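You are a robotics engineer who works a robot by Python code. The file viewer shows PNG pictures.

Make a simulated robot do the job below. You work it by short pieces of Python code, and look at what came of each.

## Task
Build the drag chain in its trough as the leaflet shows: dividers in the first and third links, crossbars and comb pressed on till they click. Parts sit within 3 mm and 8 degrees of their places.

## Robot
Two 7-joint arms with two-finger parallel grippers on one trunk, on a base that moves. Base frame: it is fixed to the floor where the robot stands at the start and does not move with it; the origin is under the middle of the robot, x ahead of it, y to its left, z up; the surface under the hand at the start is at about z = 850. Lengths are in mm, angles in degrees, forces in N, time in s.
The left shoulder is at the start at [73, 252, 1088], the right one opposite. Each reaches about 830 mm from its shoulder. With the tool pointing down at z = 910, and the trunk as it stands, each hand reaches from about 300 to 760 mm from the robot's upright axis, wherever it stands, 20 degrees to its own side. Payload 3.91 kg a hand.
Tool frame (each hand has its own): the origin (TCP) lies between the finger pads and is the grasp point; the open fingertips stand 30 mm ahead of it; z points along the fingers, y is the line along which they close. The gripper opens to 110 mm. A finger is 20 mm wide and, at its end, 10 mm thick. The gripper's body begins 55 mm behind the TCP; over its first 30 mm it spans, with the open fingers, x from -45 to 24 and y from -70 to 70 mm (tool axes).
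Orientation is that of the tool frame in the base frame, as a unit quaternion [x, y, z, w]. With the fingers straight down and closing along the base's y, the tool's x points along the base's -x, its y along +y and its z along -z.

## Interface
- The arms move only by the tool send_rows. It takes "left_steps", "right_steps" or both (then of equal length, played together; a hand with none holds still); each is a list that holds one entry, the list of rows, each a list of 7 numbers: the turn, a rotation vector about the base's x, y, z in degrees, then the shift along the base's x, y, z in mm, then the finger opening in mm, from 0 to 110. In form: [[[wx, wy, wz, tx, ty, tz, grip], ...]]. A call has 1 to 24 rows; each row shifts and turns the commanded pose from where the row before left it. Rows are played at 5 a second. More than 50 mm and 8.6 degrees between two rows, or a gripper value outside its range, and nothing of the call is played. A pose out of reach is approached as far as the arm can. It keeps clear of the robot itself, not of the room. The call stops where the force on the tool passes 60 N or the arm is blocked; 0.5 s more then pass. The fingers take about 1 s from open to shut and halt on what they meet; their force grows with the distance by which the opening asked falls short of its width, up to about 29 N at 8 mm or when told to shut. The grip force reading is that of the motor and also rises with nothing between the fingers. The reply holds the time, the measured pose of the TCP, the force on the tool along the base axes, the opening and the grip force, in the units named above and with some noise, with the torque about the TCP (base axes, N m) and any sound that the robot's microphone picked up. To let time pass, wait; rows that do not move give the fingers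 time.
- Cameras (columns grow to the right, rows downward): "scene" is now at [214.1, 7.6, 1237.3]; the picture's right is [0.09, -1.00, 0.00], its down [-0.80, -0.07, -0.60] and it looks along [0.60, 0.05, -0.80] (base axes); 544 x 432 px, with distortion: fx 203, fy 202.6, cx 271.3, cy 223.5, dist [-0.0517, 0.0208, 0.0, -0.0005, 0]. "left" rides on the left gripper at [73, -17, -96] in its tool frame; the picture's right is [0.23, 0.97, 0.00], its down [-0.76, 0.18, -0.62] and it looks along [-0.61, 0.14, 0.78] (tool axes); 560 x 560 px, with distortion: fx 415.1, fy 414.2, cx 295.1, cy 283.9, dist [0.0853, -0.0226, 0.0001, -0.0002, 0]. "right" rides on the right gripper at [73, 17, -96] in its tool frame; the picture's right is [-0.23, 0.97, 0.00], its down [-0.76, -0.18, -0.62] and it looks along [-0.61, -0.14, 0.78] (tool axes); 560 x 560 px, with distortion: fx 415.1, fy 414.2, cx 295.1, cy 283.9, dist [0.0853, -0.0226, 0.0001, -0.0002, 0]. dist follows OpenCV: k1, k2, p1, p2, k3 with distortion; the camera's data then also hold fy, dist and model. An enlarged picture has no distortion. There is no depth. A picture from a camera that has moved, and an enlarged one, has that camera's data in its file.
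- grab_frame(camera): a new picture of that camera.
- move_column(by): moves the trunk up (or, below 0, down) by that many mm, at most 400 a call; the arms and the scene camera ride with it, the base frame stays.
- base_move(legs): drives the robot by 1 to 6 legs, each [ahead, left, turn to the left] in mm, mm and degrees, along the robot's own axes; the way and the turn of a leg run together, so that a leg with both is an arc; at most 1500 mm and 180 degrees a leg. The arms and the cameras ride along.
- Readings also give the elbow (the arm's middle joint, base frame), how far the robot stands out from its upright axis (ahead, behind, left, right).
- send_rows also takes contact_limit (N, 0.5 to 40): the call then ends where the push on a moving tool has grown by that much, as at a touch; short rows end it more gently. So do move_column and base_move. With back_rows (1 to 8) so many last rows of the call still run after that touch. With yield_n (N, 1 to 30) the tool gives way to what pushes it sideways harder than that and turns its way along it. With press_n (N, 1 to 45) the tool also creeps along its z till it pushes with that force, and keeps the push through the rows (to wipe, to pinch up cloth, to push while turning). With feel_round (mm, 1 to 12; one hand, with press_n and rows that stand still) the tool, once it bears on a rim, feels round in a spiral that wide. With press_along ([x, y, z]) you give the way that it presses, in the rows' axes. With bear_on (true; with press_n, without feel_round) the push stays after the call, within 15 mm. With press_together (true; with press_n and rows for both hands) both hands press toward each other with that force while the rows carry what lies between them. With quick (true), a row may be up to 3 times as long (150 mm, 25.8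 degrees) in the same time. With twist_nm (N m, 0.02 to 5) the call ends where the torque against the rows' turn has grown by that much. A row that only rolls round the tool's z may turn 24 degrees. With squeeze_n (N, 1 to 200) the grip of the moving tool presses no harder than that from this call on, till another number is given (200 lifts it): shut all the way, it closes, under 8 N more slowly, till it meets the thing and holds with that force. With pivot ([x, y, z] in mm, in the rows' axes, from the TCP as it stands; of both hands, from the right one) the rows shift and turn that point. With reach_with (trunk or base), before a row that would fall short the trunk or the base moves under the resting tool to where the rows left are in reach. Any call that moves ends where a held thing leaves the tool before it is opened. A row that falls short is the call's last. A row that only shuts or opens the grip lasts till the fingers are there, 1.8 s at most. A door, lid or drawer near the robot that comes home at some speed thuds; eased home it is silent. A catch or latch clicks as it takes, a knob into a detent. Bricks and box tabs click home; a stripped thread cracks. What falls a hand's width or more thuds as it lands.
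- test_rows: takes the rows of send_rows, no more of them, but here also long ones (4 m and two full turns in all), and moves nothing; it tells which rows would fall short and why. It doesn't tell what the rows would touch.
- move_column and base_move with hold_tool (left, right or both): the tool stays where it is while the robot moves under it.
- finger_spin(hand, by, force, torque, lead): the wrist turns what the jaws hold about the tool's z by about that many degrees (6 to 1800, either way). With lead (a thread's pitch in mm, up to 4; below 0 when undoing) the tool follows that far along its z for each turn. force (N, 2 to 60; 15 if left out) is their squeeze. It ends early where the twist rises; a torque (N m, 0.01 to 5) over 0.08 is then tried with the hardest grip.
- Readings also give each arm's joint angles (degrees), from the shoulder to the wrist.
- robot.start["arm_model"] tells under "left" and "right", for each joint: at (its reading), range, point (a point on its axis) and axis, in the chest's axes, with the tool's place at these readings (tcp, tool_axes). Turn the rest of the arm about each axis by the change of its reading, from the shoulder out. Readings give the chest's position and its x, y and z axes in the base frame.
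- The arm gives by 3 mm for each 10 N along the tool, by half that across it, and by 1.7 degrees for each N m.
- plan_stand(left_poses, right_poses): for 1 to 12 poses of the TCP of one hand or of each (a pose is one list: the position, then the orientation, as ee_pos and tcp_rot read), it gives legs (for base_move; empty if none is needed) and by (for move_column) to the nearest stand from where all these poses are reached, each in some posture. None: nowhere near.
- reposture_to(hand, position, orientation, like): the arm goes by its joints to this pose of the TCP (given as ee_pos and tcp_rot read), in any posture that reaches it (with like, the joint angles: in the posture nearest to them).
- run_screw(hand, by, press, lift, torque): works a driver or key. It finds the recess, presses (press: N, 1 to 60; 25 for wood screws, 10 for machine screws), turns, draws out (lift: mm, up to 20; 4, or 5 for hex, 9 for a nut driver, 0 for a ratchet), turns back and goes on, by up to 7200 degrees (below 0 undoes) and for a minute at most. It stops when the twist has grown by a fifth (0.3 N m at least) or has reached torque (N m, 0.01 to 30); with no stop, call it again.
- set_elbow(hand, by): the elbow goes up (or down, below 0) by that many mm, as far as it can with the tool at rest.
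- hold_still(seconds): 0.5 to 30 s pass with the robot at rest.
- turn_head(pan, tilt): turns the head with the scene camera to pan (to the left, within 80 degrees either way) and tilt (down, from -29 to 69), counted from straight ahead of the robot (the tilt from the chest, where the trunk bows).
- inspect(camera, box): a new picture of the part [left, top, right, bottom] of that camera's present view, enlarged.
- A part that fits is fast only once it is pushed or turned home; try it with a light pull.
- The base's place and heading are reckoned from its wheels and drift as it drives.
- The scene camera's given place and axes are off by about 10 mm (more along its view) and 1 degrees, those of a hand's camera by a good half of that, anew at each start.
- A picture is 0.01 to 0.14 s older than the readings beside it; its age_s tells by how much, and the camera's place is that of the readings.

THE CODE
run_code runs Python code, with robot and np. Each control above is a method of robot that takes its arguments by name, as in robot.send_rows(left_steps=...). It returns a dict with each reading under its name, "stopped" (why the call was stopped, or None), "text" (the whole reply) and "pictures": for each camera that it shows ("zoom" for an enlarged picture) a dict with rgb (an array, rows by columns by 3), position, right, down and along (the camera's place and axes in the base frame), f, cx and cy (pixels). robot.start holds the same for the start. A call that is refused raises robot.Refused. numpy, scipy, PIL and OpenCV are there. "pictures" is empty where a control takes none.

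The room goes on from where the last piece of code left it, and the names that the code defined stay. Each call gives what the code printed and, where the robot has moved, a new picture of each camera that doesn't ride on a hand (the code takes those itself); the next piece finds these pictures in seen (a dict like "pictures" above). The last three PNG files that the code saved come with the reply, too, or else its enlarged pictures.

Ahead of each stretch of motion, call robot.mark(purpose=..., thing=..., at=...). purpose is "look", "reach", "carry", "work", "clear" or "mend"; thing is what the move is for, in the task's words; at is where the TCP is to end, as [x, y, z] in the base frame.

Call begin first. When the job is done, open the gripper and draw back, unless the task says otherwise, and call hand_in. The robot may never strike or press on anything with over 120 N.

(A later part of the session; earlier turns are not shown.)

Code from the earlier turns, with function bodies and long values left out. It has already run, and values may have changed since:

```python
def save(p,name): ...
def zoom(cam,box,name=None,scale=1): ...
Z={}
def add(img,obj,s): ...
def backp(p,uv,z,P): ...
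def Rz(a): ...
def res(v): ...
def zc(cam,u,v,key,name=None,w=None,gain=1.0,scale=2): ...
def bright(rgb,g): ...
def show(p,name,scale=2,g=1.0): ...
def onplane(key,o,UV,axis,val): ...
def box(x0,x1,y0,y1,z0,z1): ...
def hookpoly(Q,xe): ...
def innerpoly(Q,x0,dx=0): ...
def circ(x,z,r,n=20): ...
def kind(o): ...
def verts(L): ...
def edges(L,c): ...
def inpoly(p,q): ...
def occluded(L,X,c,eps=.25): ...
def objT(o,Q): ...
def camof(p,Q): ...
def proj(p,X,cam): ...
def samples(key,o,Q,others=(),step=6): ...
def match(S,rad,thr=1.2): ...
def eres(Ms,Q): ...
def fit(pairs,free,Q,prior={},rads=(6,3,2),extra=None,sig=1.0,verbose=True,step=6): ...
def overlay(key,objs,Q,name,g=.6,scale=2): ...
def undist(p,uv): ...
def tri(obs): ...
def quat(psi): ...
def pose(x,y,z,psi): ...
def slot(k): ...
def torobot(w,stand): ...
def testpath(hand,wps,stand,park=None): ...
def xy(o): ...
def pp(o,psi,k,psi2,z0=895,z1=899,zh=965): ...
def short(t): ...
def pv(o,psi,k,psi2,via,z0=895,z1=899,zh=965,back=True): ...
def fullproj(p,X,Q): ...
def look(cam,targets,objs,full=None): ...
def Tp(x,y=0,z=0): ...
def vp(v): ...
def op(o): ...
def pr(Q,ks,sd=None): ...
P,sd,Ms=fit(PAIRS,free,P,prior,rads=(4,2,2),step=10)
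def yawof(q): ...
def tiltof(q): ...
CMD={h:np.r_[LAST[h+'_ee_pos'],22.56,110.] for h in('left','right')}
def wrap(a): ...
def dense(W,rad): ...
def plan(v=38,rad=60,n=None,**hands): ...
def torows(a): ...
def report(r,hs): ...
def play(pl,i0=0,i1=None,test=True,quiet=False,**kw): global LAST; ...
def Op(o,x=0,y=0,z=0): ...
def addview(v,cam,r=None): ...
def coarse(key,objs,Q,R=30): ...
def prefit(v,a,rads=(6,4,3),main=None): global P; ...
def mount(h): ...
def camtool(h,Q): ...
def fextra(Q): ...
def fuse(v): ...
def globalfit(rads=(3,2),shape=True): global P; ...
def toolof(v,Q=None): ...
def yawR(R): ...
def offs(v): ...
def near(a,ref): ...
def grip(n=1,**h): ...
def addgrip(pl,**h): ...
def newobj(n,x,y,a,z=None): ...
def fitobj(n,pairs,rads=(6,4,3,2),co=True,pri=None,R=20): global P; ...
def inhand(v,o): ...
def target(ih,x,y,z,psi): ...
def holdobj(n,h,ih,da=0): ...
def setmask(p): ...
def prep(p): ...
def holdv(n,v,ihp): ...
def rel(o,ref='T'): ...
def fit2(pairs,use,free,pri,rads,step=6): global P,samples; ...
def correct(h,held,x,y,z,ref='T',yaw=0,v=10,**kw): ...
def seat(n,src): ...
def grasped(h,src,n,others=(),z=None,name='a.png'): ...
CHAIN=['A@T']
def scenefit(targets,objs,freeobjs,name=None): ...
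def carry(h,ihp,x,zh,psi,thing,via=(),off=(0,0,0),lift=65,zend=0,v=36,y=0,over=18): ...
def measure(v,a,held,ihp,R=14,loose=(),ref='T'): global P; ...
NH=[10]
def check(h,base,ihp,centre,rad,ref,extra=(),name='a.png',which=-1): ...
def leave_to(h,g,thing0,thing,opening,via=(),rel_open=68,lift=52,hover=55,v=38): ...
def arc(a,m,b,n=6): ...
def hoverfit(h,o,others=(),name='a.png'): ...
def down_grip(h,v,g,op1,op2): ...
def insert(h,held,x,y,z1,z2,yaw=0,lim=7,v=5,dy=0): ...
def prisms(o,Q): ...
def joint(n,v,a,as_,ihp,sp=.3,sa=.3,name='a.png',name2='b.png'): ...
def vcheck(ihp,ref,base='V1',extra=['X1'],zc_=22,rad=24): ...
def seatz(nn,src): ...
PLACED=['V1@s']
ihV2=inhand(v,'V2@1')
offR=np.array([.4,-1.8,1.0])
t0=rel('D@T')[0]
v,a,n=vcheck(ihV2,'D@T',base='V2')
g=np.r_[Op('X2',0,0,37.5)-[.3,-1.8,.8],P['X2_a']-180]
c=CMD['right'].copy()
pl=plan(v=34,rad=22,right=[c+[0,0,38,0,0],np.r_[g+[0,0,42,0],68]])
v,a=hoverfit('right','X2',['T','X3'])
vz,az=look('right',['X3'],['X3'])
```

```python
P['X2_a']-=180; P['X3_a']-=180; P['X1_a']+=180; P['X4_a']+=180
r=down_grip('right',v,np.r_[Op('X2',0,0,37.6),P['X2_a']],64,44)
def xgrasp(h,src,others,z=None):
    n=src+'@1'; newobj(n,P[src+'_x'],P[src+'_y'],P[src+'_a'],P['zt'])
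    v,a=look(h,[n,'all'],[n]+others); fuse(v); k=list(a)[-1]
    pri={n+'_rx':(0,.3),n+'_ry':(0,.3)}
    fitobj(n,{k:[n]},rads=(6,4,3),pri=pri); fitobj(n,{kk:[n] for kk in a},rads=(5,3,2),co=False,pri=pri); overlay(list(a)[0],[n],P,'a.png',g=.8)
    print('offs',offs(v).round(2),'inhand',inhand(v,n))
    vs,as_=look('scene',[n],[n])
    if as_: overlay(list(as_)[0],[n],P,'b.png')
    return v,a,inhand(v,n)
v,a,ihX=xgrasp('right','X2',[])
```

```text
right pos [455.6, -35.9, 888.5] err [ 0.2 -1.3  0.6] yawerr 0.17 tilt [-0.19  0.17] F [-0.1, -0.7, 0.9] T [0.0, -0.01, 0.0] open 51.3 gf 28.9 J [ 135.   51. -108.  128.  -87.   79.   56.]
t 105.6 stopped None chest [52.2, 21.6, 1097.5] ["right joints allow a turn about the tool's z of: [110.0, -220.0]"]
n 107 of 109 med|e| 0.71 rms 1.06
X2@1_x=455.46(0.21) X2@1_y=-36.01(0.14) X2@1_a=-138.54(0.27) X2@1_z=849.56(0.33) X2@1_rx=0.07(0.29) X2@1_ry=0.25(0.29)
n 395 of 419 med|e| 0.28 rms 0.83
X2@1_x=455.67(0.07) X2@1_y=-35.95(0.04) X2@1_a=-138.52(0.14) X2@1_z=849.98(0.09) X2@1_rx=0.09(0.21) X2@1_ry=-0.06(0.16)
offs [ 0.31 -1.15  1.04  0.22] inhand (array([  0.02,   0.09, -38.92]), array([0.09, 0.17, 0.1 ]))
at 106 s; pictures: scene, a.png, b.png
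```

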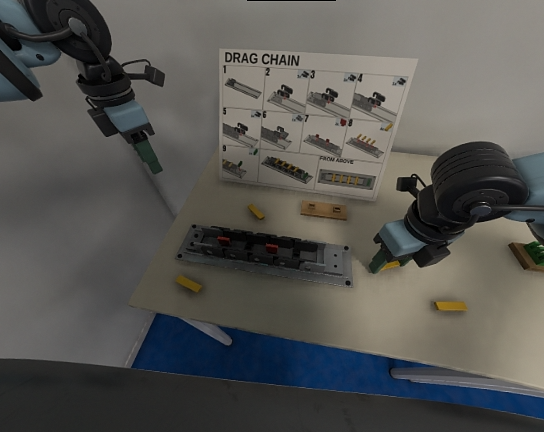

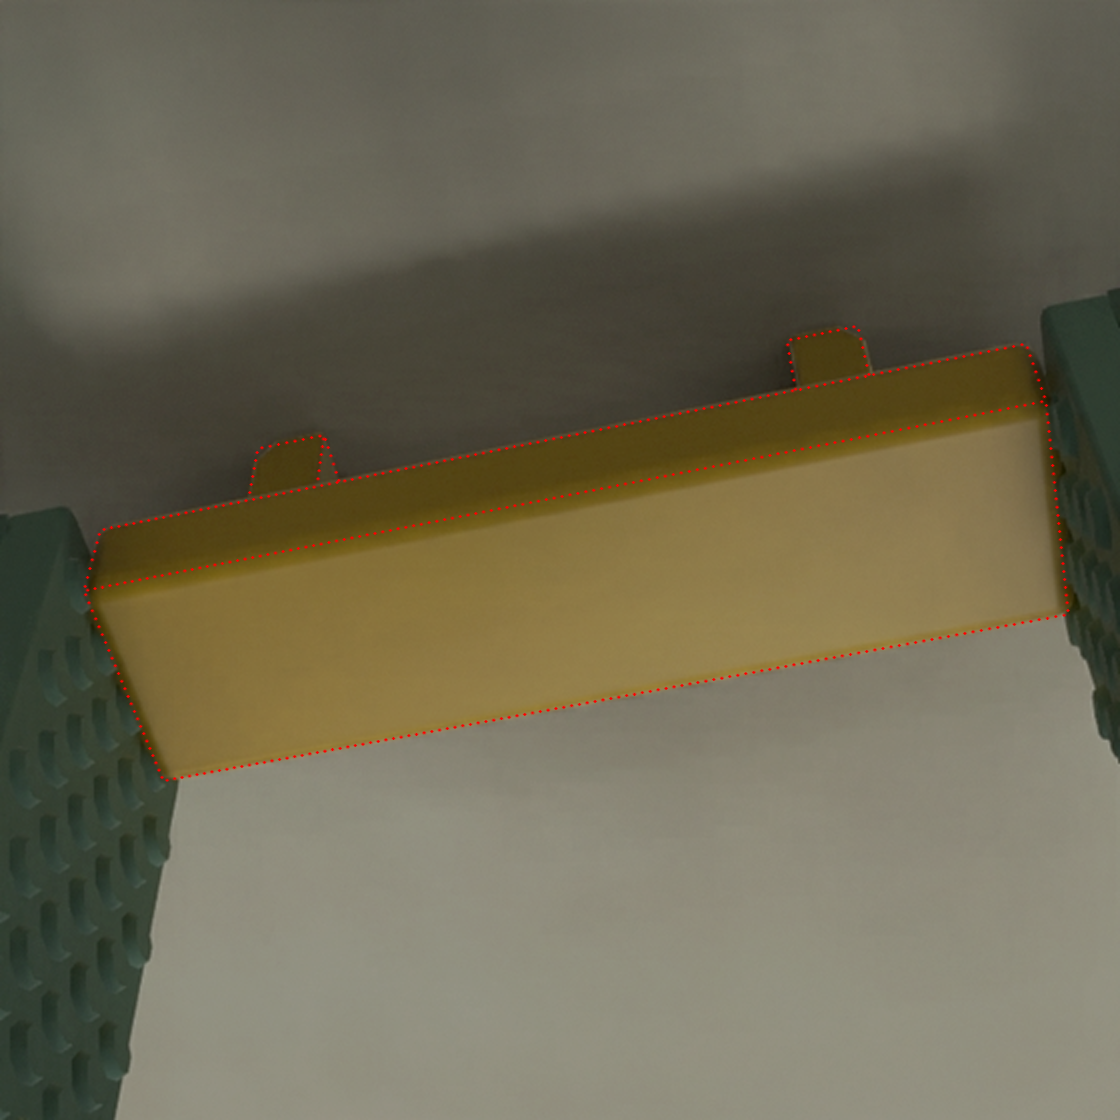

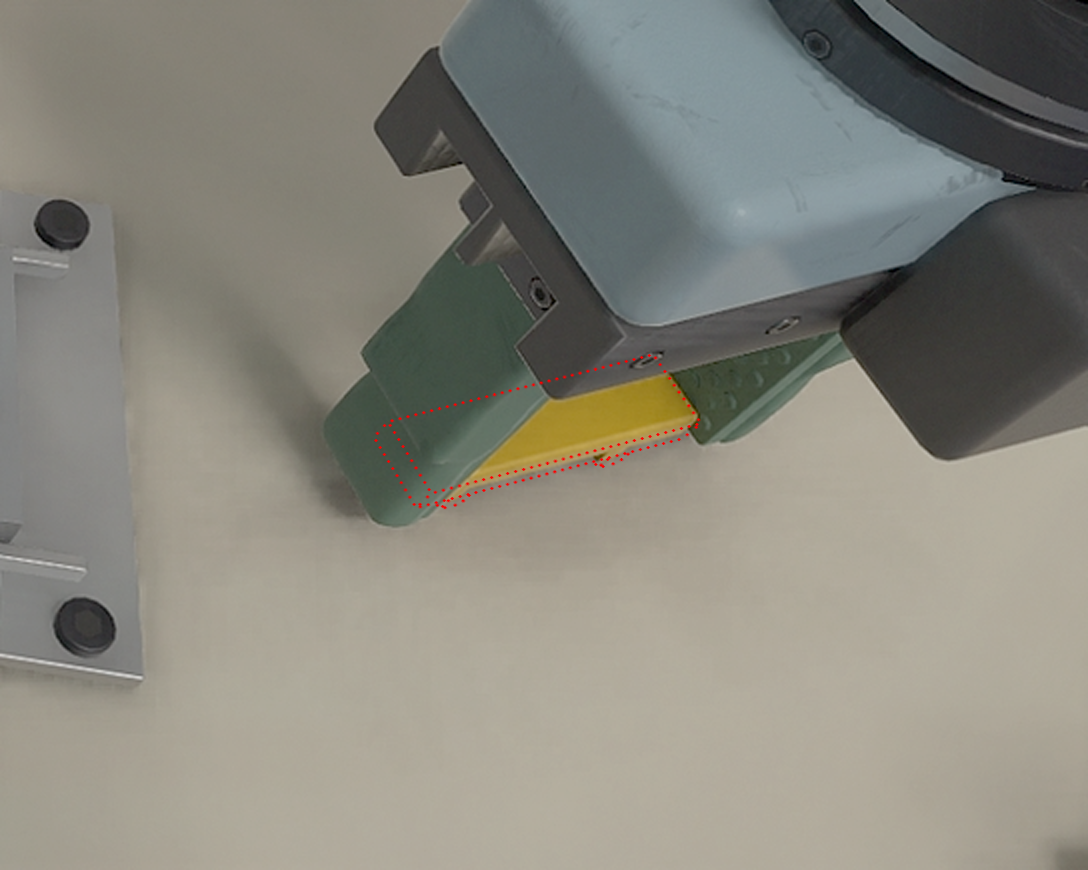

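```python
offR=np.array([.4,-1.7,.8])
t0,w0=rel('D@T')
r=carry('right',ihX,t0[0],39.5,P['T_a']+w0[2]-.3,'crossbar for the third link',off=offR,y=t0[1],lift=58,zend=27,over=16,v=32)
def xcheck(h,ihp,ref,base,zc_=34,rad=30,sp=1.,sa=.6):
    NH[0]+=1; n='%s@%d'%(base,NH[0]); holdobj(n,h,ihp[0],ihp[1][2]); x=rel(n)[0][0]
    v,a=look(h,[(Tp(x,0,zc_),rad),'all'],CHAIN[::-1]+['T',n]+PLACED,None)
    measure(v,a,n,ihp,loose=[ref],ref=ref); holdv(n,v,ihp)
    vs,as_=look('scene',[(Tp(x,0,20),40)],['T',n]+CHAIN+PLACED); fit2(as_,['T']+CHAIN,vp(vs),{k:(0,.7 if '_t' in k else .15) for k in vp(vs)},(5,3,2))
    joint(n,v,a,as_,ihp,sp=sp,sa=sa); print(ref,rel(ref),'held rel',rel(n,ref)); return v,a,n
v,a,n=xcheck('right',ihX,'D@T','X2')
```

```text
rows 12
right pos [378.7, 184.6, 931.6] err [ 1.6 -0.3 -0.4] yawerr -0.03 tilt [-0.09  0.07] F [-0.4, 0.2, -1.2] T [0.01, 0.01, -0.04] open 51.3 gf 28.6 J [133.  10. -97. 103. -79.  83.   7.]
t 108.4 stopped None chest [51.0, 20.8, 1098.9] ["right joints allow a turn about the tool's z of: [180.0, -180.0]"]
n 1104 of 1577 med|e| 0.37 rms 0.75
n 2225 of 2980 med|e| 0.51 rms 1.02
n 2162 of 2986 med|e| 0.44 rms 0.8
view [-0.34  0.3  -0.65  0.   -0.07 -0.04]
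D@T (array([124.74,  -0.08,   0.  ]), array([ 0.  ,  0.  , -0.35]))
n 337 of 420 med|e| 0.26 rms 0.7
in hand (array([ -0.41,   0.3 , -37.84]), array([ 0.19, -1.49,  0.17])) 
rel T (array([124.  ,   0.67,  40.9 ]), array([-0.02, -1.52, -0.55])) rel D@T (array([-0.75,  0.75, 40.9 ]), array([-0.02, -1.52, -0.2 ]))
offs [ 0.86 -1.11  1.12 -0.06]
n 1295 of 1568 med|e| 0.23 rms 0.63
by grasp (array([124.43,   0.45,  39.82]), array([-0.11,  0.14, -0.62]))
n 490 of 635 med|e| 0.32 rms 0.68
joint (array([123.79,   0.7 ,  41.02]), array([ 0.31, -0.73, -0.35])) inhand (array([ -0.62,   0.32, -37.73]), array([ 0.51, -0.7 ,  0.37]))
D@T (array([124.74,  -0.08,   0.  ]), array([ 0.  ,  0.  , -0.35])) held rel (array([-0.96,  0.78, 41.02]), array([ 0.31, -0.73, -0.  ]))
at 108 s; pictures: scene, a.png, b.png
```

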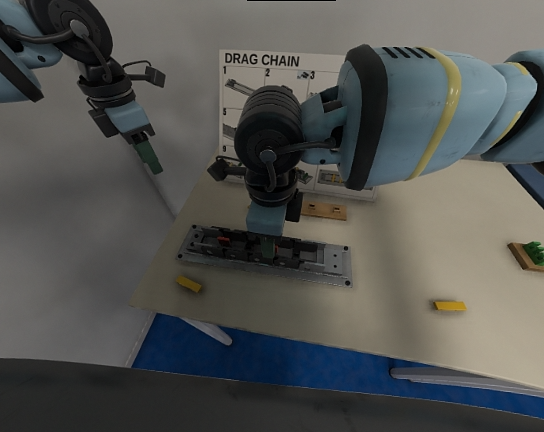

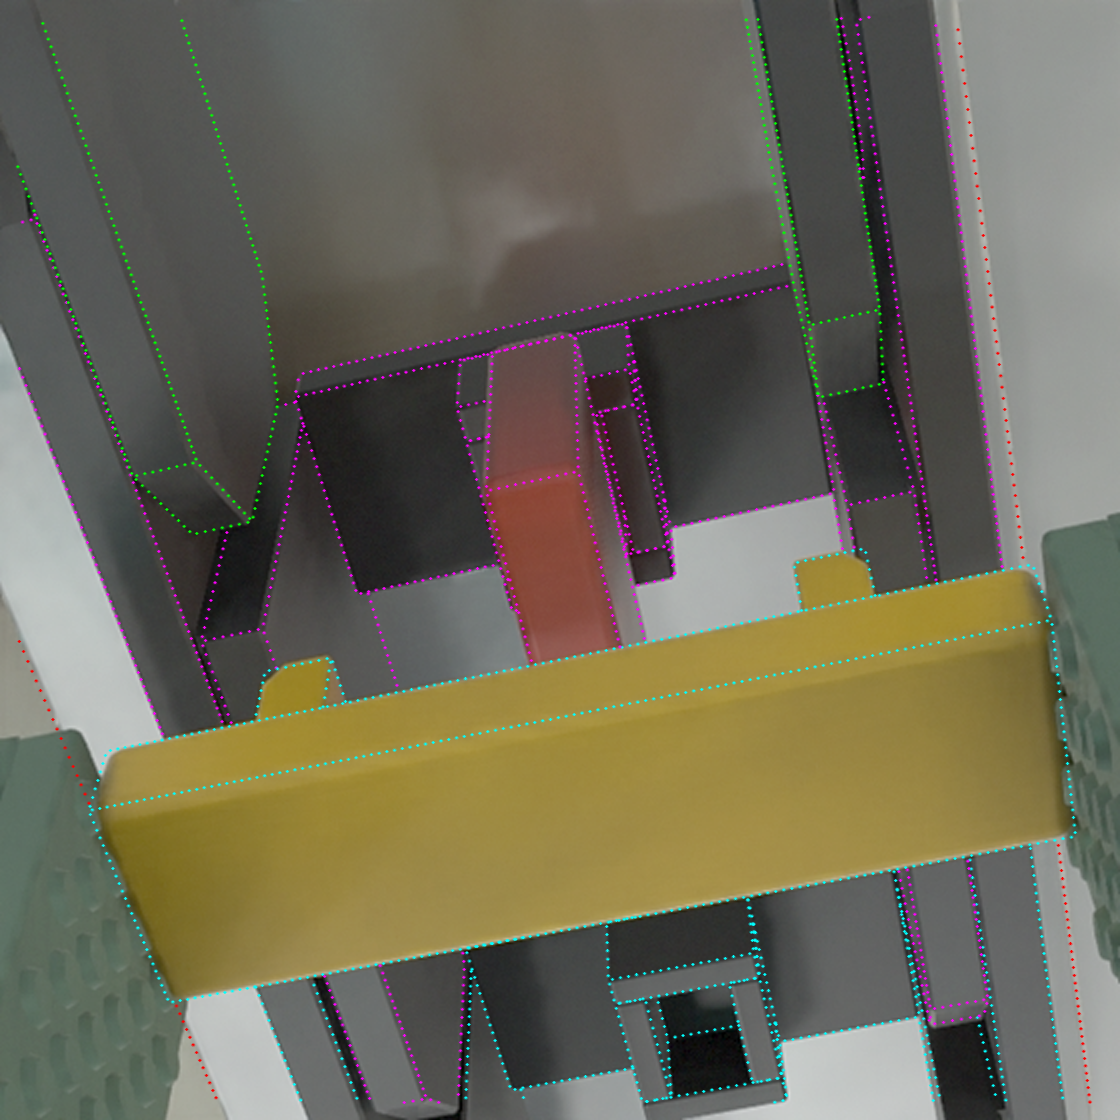

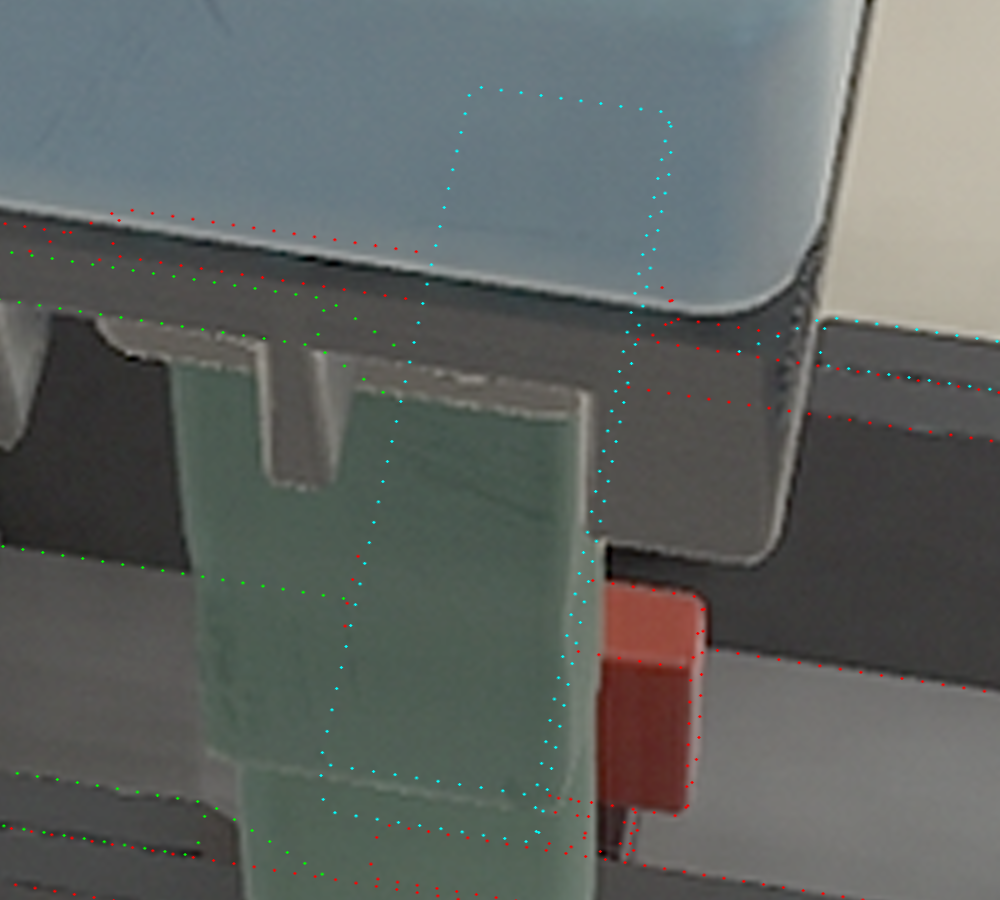

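```python
ihX=(np.array([-.2,.18,-38.4]),np.array([.1,0,.15])); holdv(n,v,ihX); t0,w0=rel('D@T')
r=insert('right',n,t0[0],t0[1],36,25.5,yaw=w0[2],lim=6,v=3)
v,a,n=xcheck('right',ihX,'D@T','X2')
```

```text
corr [-0.44 -0.7  -4.34] 0.22
right pos [378.0, 181.7, 919.0] err [ 1.3 -2.5  1.9] yawerr 0.0 tilt [-0.02  0.16] F [1.0, 0.4, 4.2] T [-0.02, -0.03, 0.01] open 51.3 gf 28.9 J [132.  10. -98. 104. -80.  82.   7.]
t 109.9 stopped None chest [50.7, 21.0, 1098.9] ["right joints allow a turn about the tool's z of: [180.0, -180.0]", 'heard: snap']
n 1284 of 1805 med|e| 0.47 rms 1.14
n 2500 of 3344 med|e| 0.52 rms 1.16
n 2368 of 3342 med|e| 0.39 rms 0.72
view [ 0.   -0.57 -0.79 -0.11  0.06 -0.01]
D@T (array([124.86,  -0.22,   0.  ]), array([ 0.  ,  0.  , -0.34]))
n 331 of 397 med|e| 0.29 rms 0.63
in hand (array([ -0.6 ,   0.54, -37.68]), array([ 0.22, -1.04,  0.2 ])) 
rel T (array([124.76,   0.08,  27.81]), array([ 0.14, -1.19, -0.08])) rel D@T (array([-0.1 ,  0.3 , 27.81]), array([ 0.14, -1.19,  0.25]))
offs [ 0.71 -1.52  2.7   0.16]
n 1221 of 1552 med|e| 0.22 rms 0.61
by grasp (array([125.16,  -0.27,  27.08]), array([ 0.02, -0.14, -0.13]))
n 504 of 606 med|e| 0.37 rms 0.75
joint (array([124.81,  -0.11,  27.69]), array([ 0.27, -1.02,  0.  ])) inhand (array([ -0.55,   0.34, -37.8 ]), array([ 0.36, -0.88,  0.28]))
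D@T (array([124.86,  -0.22,   0.  ]), array([ 0.  ,  0.  , -0.34])) held rel (array([-0.05,  0.1 , 27.69]), array([ 0.28, -1.02,  0.34]))
at 110 s; pictures: scene, a.png, b.png
```

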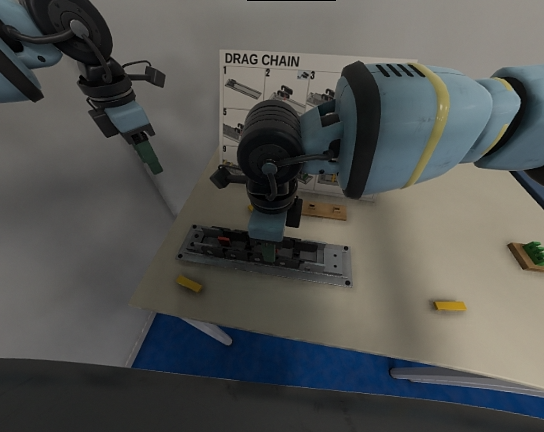

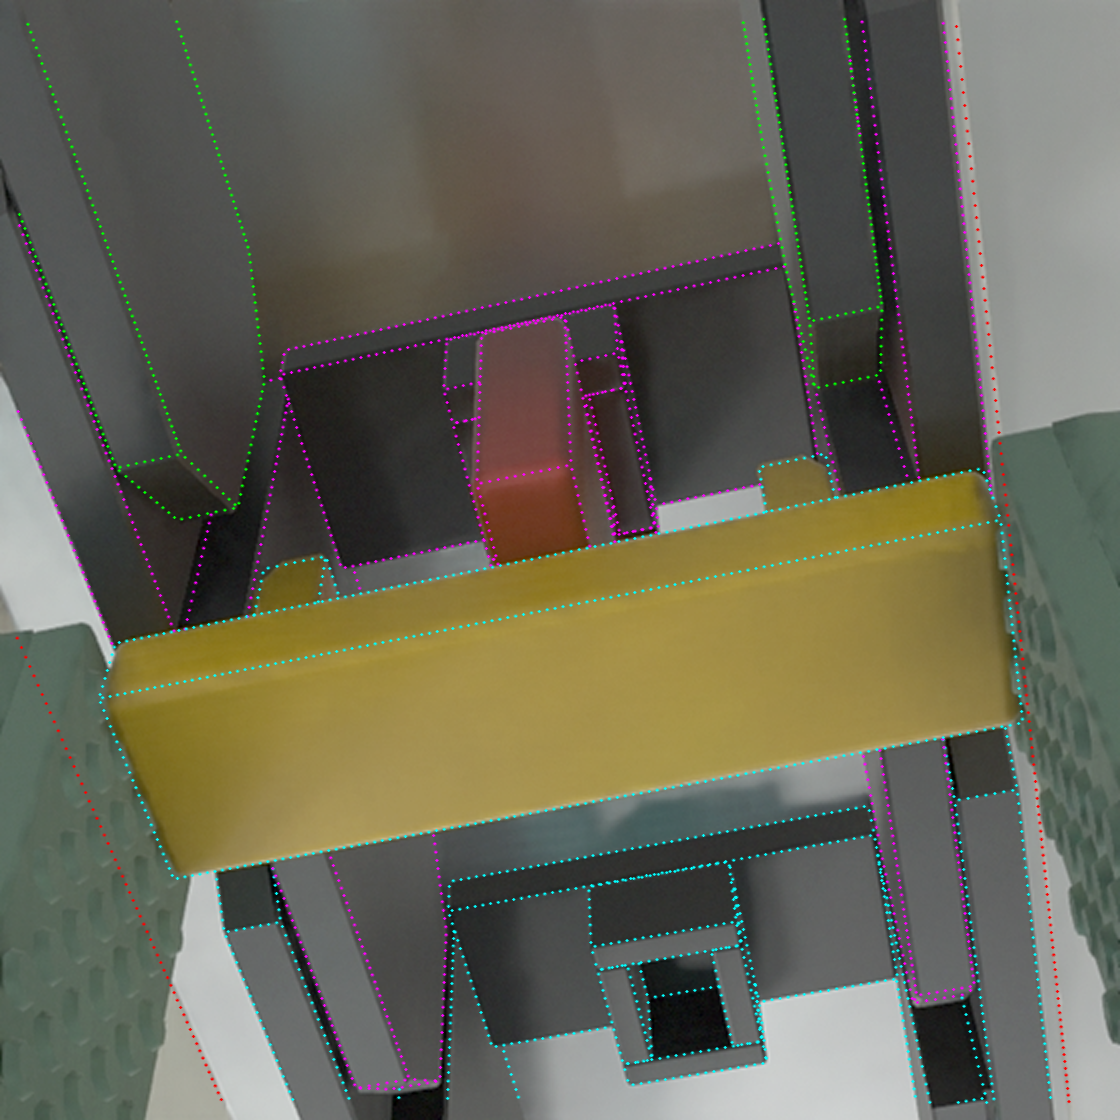

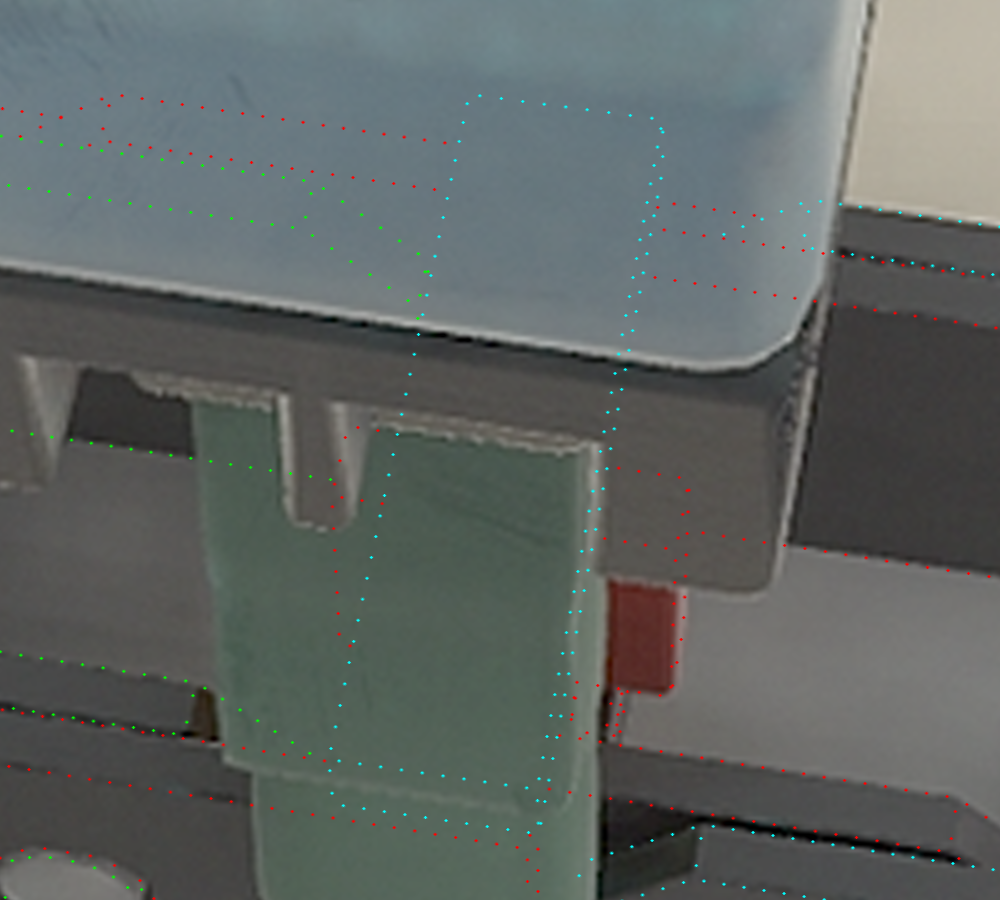

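```python
def zrows(h,dzs):
    c=CMD[h].copy(); return {h:np.array([c+[0,0,d,0,0] for d in np.r_[0,np.cumsum(dzs)]])}
r=play(zrows('right',[-1.5,-1]),contact_limit=14)
r=play(zrows('right',[3,3]))
def lifted(h,ihp,ref,base):
    NH[0]+=1; n='%s@%d'%(base,NH[0]); holdobj(n,h,ihp[0],ihp[1][2]); x=rel(n)[0][0]
    m=ref[0]+'@up'; newobj(m,P[ref+'_x'],P[ref+'_y'],P[ref+'_a'],Op(ref)[2]+.8)
    v,a=look(h,[(Tp(x,0,30),32),'all'],['T',m,n]+[o for o in CHAIN if o!=ref]+PLACED); fuse(v); holdv(n,v,ihp); k=list(a)[1]
    fit2({k:a[k]},['T'],vp(v),{kk:(0,.7 if '_t' in kk else .12) for kk in vp(v)},(5,3,2)); holdv(n,v,ihp)
    fit2({k:a[k]},[m],op(m),{kk:(P[kk],1.5) for kk in op(m)},(5,3,2)); fit2(a,[m],op(m),{kk:(P[kk],1.5) for kk in op(m)},(4,3,2))
    print('link',rel(m),'part',rel(n),'part rel link',rel(n,m)); overlay(k,a[k],P,'a.png'); return n
n=lifted('right',ihX,'D@T','X2')
```

```text
right pos [378.0, 181.7, 919.0] err [ 1.3 -2.5  4.4] yawerr 0.0 tilt [-0.02  0.16] F [-0.6, -2.0, 9.3] T [-0.04, 0.0, 0.02] open 51.3 gf 28.5 J [132.  10. -98. 104. -80.  82.   7.]
t 110.5 stopped None chest [50.6, 20.8, 1099.0] ["right joints allow a turn about the tool's z of: [180.0, -180.0]"]
right pos [376.9, 181.4, 921.2] err [ 0.2 -2.8  0.6] yawerr 0.16 tilt [-0.12  0.23] F [0.1, -0.3, 0.5] T [0.01, 0.0, -0.02] open 51.3 gf 28.5 J [132.  10. -98. 104. -80.  82.   7.]
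t 111.5 stopped None chest [51.1, 21.1, 1098.9] ["right joints allow a turn about the tool's z of: [180.0, -180.0]"]
n 473 of 696 med|e| 0.31 rms 0.78
n 218 of 268 med|e| 0.34 rms 0.63
n 701 of 877 med|e| 0.42 rms 0.82
link (array([124.31,   0.41,   3.97]), array([-0.33, -0.62, -0.15])) part (array([124.76,   0.48,  30.76]), array([-0.24, -0.15,  0.03])) part rel link (array([ 0.74, -0.08, 26.79]), array([0.09, 0.47, 0.18]))
at 112 s; pictures: scene, a.png
```

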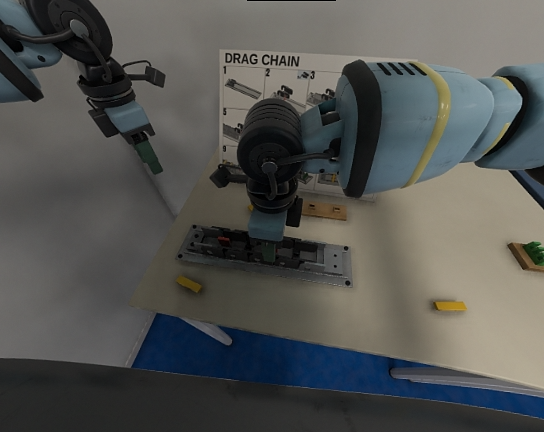

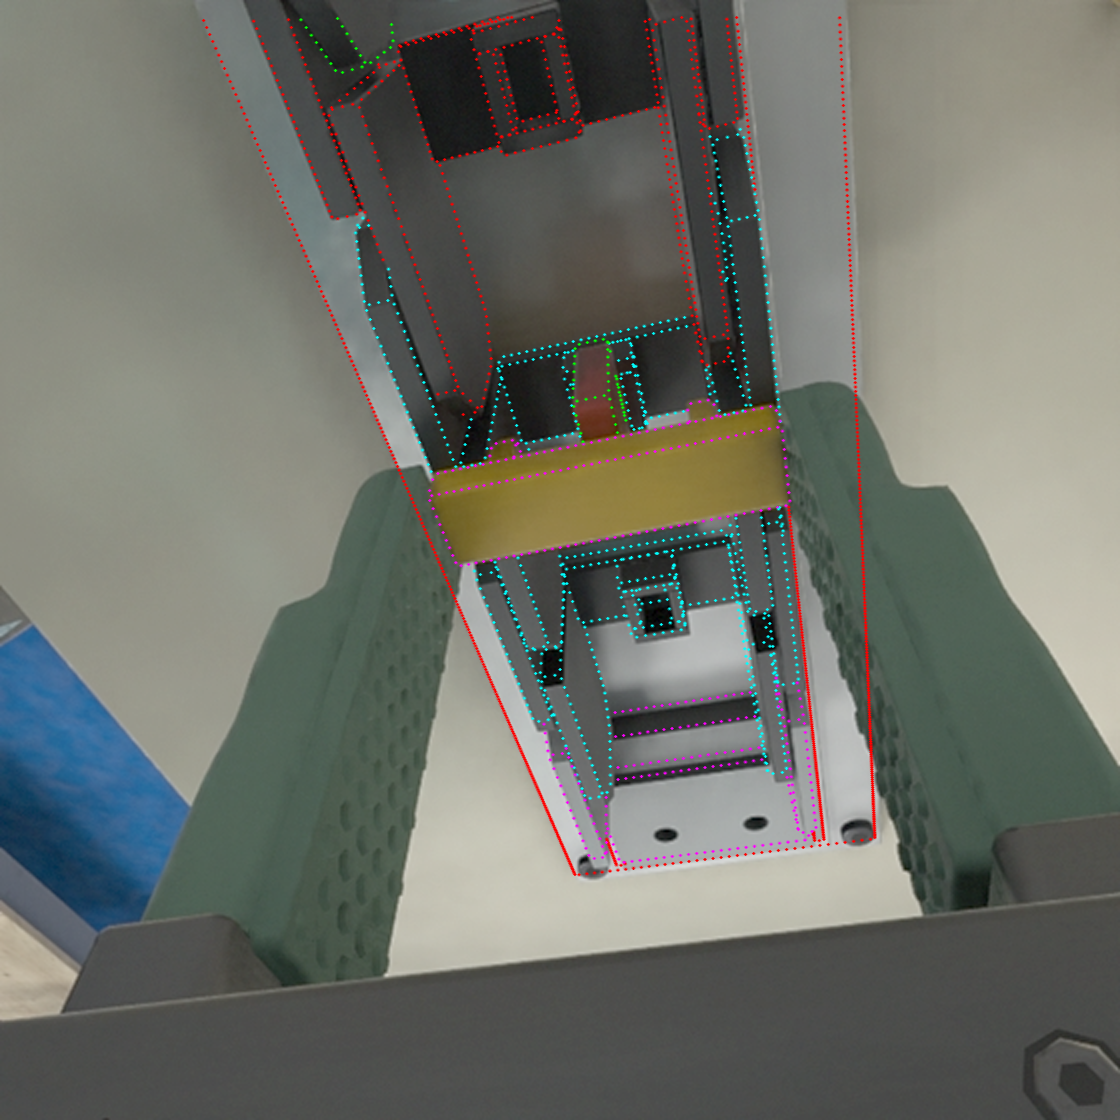

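```python
r=play(zrows('right',[-2,-1]),contact_limit=6)
def onlink(nn,ref,x=0,z=27,da=0):
    q=Op(ref,x,0,z); newobj(nn,q[0],q[1],P[ref+'_a']+da,q[2]); PLACED.append(nn)
onlink('X2@s','D@T')
g=np.r_[Op('X3',0,0,37.5)-[.3,-1.2,.8],P['X3_a']]
via=arc(CMD['right'][:4]+[0,0,26,0],[440,10,940,-113],g+[0,0,42,0])
r=leave_to('right',g,'crossbar on the third link','crossbar for the fourth link',66,via=via,lift=26,hover=42,rel_open=66,v=34)
v,a=hoverfit('right','X3',[])
vs,as_=scenefit([(Tp(20,0,20),45),(Tp(120,0,20),45),(Tp(220),70)],['T','X1','X4']+CHAIN+PLACED,CHAIN+PLACED)
overlay(list(as_)[1],as_[list(as_)[1]],P,'b.png');
print(robot.test_rows(right_steps=[[[0,0,0,0,0,-43,66]]])['text'])
```

```text
right pos [376.4, 182.0, 920.2] err [-0.3 -2.2  2.6] yawerr 0.07 tilt [-0.16 -0.02] F [-0.2, 0.4, 2.4] T [-0.03, -0.04, -0.02] open 51.3 gf 28.8 J [132.  10. -98. 104. -80.  82.   7.]
t 112.1 stopped None chest [50.9, 21.0, 1098.9] ["right joints allow a turn about the tool's z of: [180.0, -180.0]"]
rows 13
right pos [426.4, -153.4, 929.2] err [ 1.4 -2.5 -0.2] yawerr 0.05 tilt [-0.09 -0.14] F [-0.6, 0.8, 0.6] T [0.01, -0.01, -0.03] open 66.3 gf 0.2 J [ 143.   76. -107.  142.  -83.   89.   61.]
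t 115.8 stopped None chest [51.2, 21.1, 1098.5] ["right joints allow a turn about the tool's z of: [110.0, -230.0]"]
n 85 of 87 med|e| 0.39 rms 0.78
n 383 of 390 med|e| 0.29 rms 0.7
n 377 of 390 med|e| 0.28 rms 0.61
view [-0.91 -0.23  0.43 -0.15  0.04  0.02]
offs [ 0.28 -1.53 -0.26  0.06]
n 3788 of 4512 med|e| 0.27 rms 0.68
n 3876 of 4509 med|e| 0.23 rms 0.55
A@T (array([24.73,  0.32,  0.  ]), array([ 0.  ,  0.  , -0.03]))
B@T (array([74.76, -0.22,  0.  ]), array([ 0.  ,  0.  , -0.28]))
D@T (array([125.08,  -0.22,   0.  ]), array([ 0.  ,  0.  , -0.33]))
C@T (array([174.67,  -0.64,   0.  ]), array([ 0.  ,  0.  , -0.25]))
E@T (array([224.49,  -0.56,   0.  ]), array([ 0.  ,  0.  , -0.12]))
V1@s (array([24.39,  0.37, -3.89]), array([-0.02,  0.18,  0.16]))
V2@s (array([125.28,   0.01,  -3.9 ]), array([ 0.04,  0.14, -0.57]))
X2@s (array([124.95,  -0.2 ,  26.98]), array([-0.05, -0.04, -0.28]))
every row is in reach
at 116 s; pictures: scene, a.png, b.png
```

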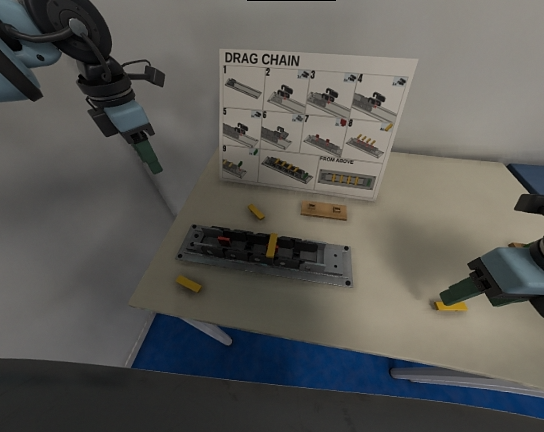

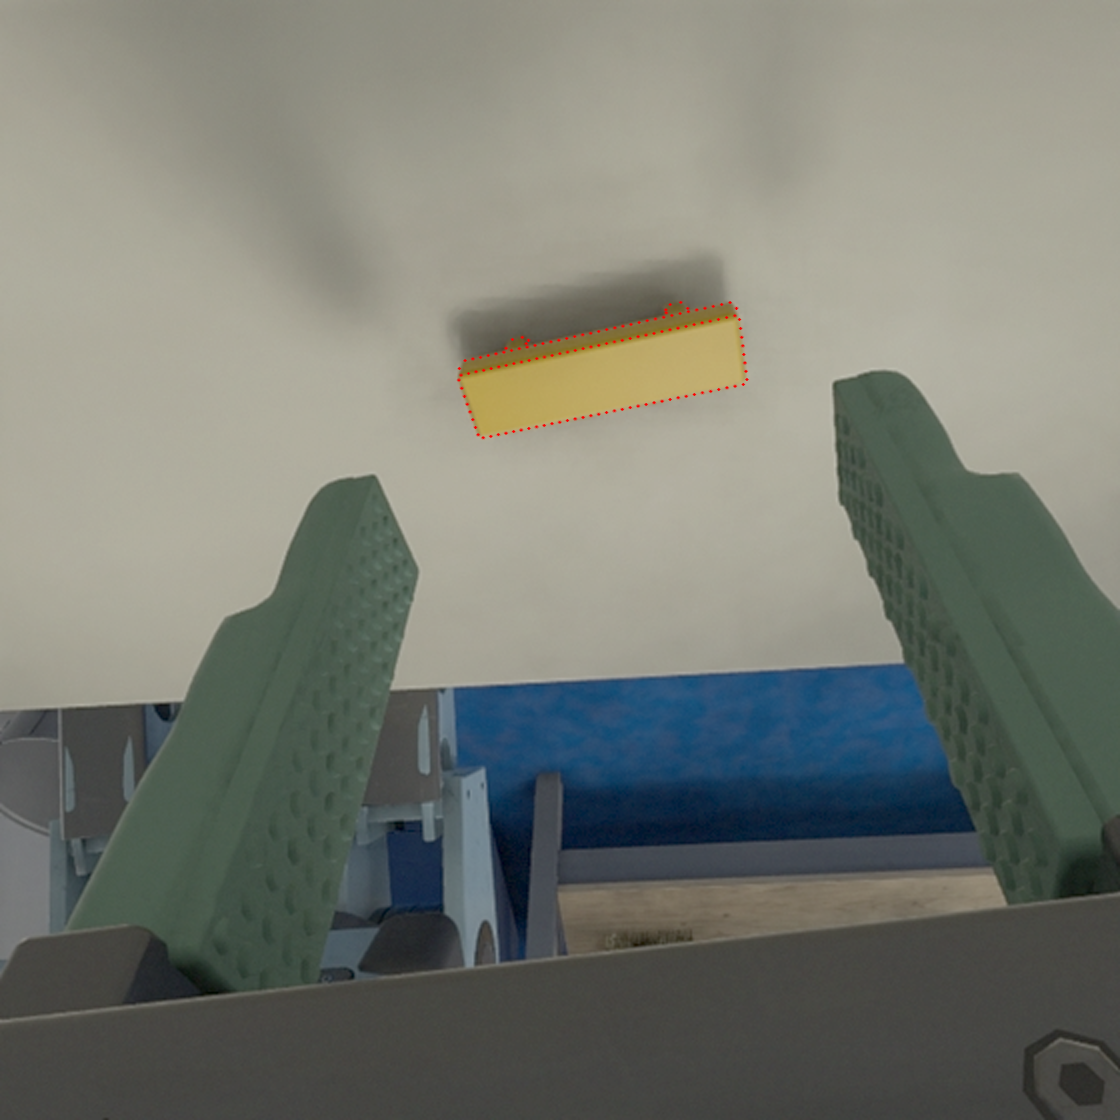

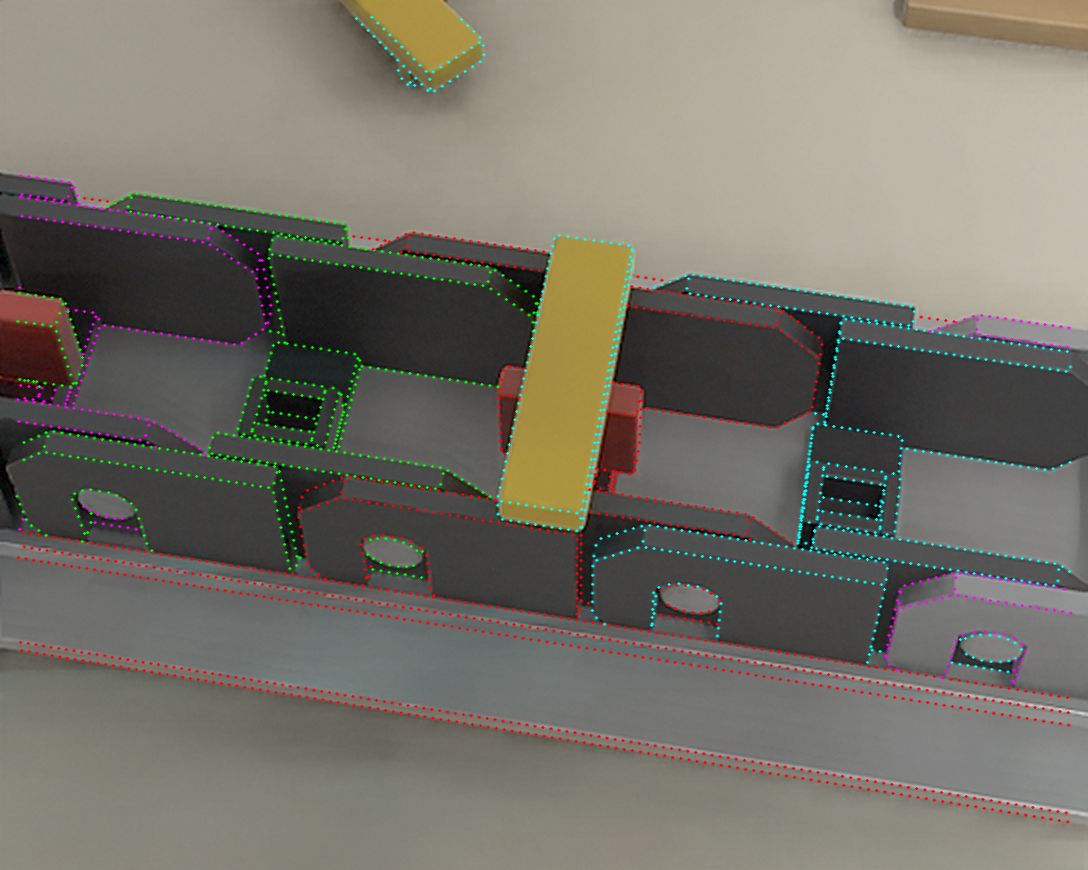

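```python
r=down_grip('right',v,np.r_[Op('X3',0,0,37.4),P['X3_a']],64,44)
v,a,ihX=xgrasp('right','X3',[])
```

```text
right pos [425.7, -152.0, 889.1] err [ 0.7 -1.4  0.7] yawerr 0.11 tilt [-0.09 -0.14] F [0.0, 0.6, 0.0] T [0.03, -0.01, -0.03] open 51.4 gf 20.8 J [ 137.   76. -110.  142.  -91.   85.   61.]
t 117.4 stopped None chest [51.1, 20.9, 1098.5] ["right joints allow a turn about the tool's z of: [110.0, -230.0]"]
n 107 of 109 med|e| 0.6 rms 1.02
X3@1_x=425.08(0.22) X3@1_y=-152.96(0.11) X3@1_a=-153.89(0.26) X3@1_z=849.39(0.32) X3@1_rx=0.06(0.29) X3@1_ry=0.24(0.29)
n 379 of 419 med|e| 0.3 rms 0.74
X3@1_x=425.81(0.09) X3@1_y=-152.86(0.03) X3@1_a=-153.69(0.15) X3@1_z=850.55(0.11) X3@1_rx=0.21(0.23) X3@1_ry=-0.08(0.16)
offs [ 0.51 -2.11  0.32  0.16] inhand (array([ -0.17,   0.25, -38.14]), array([ 0.11, -0.15,  0.13]))
at 117 s; pictures: scene, a.png, b.png
```

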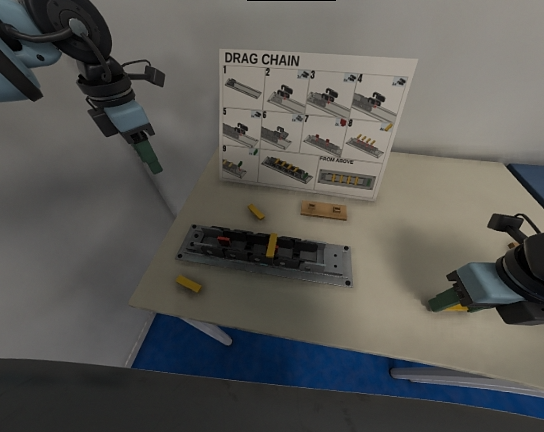

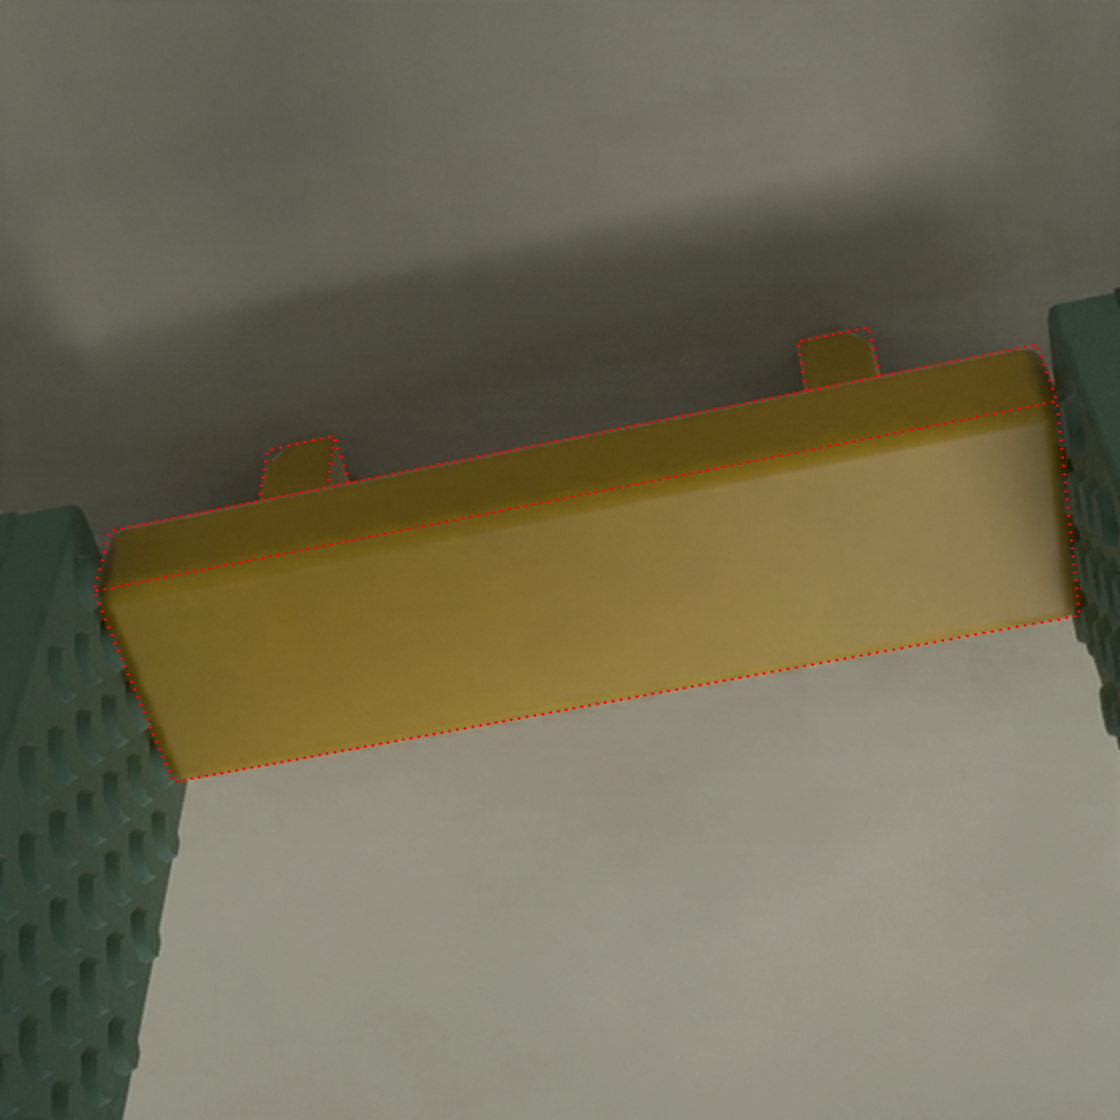

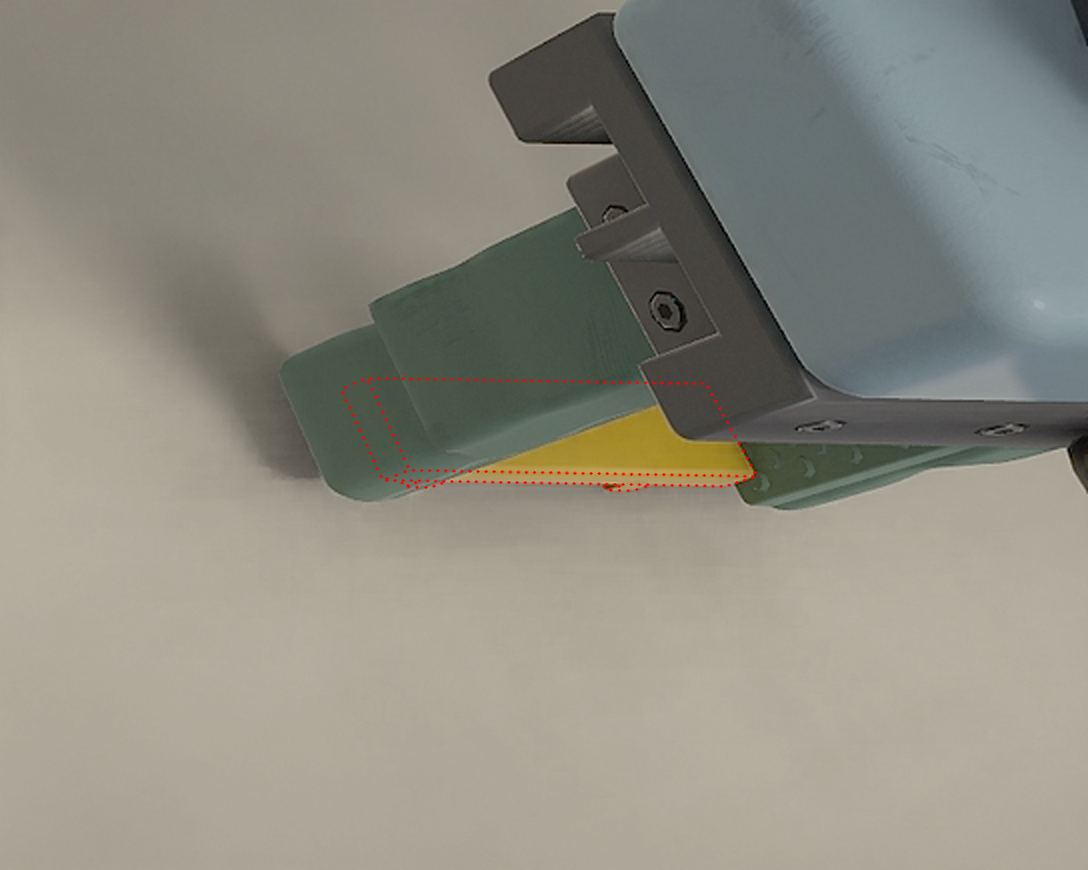

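```python
offR=np.array([.6,-1.7,1.1])
t0,w0=rel('C@T')
g=target(ihX[0],t0[0],t0[1],55,P['T_a'])
via=arc(CMD['right'][:4]+[0,0,58,0],[432,0,947,-113],g)
r=carry('right',ihX,t0[0],39.5,P['T_a']+w0[2]-.15,'crossbar for the fourth link',off=offR,y=t0[1],lift=58,zend=27,over=16,v=32,via=via)
v,a,n=xcheck('right',ihX,'C@T','X3')
```

```text
rows 14
right pos [391.8, 134.6, 931.3] err [ 0.5 -2.4  0.4] yawerr 0.12 tilt [-0.05  0.32] F [-0.1, -0.2, -0.5] T [0.04, -0.02, 0.02] open 51.2 gf 28.0 J [134.  19. -98. 111. -80.  82.   6.]
t 120.6 stopped None chest [52.0, 20.8, 1098.5] ["right joints allow a turn about the tool's z of: [190.0, -180.0]"]
n 863 of 1122 med|e| 0.47 rms 0.98
n 1808 of 2278 med|e| 0.52 rms 1.04
n 1752 of 2275 med|e| 0.44 rms 0.76
view [-0.11 -1.06 -0.78 -0.07  0.14  0.01]
C@T (array([174.85,  -0.54,   0.  ]), array([ 0.  ,  0.  , -0.27]))
n 369 of 421 med|e| 0.34 rms 0.71
in hand (array([ -0.52,   0.49, -37.51]), array([0.17, 0.09, 0.19])) 
rel T (array([174.48,  -0.56,  39.89]), array([-0.06,  0.05,  0.01])) rel C@T (array([-0.36, -0.02, 39.89]), array([-0.06,  0.05,  0.28]))
offs [ 0.63 -1.84  0.87  0.22]
n 1013 of 1289 med|e| 0.24 rms 0.68
by grasp (array([174.83,  -0.8 ,  39.27]), array([-0.12, -0.19, -0.05]))
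n 557 of 769 med|e| 0.37 rms 0.73
joint (array([174.61,  -0.61,  39.75]), array([-0.01, -0.13,  0.04])) inhand (array([ -0.4 ,   0.44, -37.66]), array([ 0.22, -0.09,  0.23]))
C@T (array([174.85,  -0.54,   0.  ]), array([ 0.  ,  0.  , -0.27])) held rel (array([-0.24, -0.07, 39.75]), array([-0.01, -0.13,  0.32]))
at 121 s; pictures: scene, a.png, b.png
```

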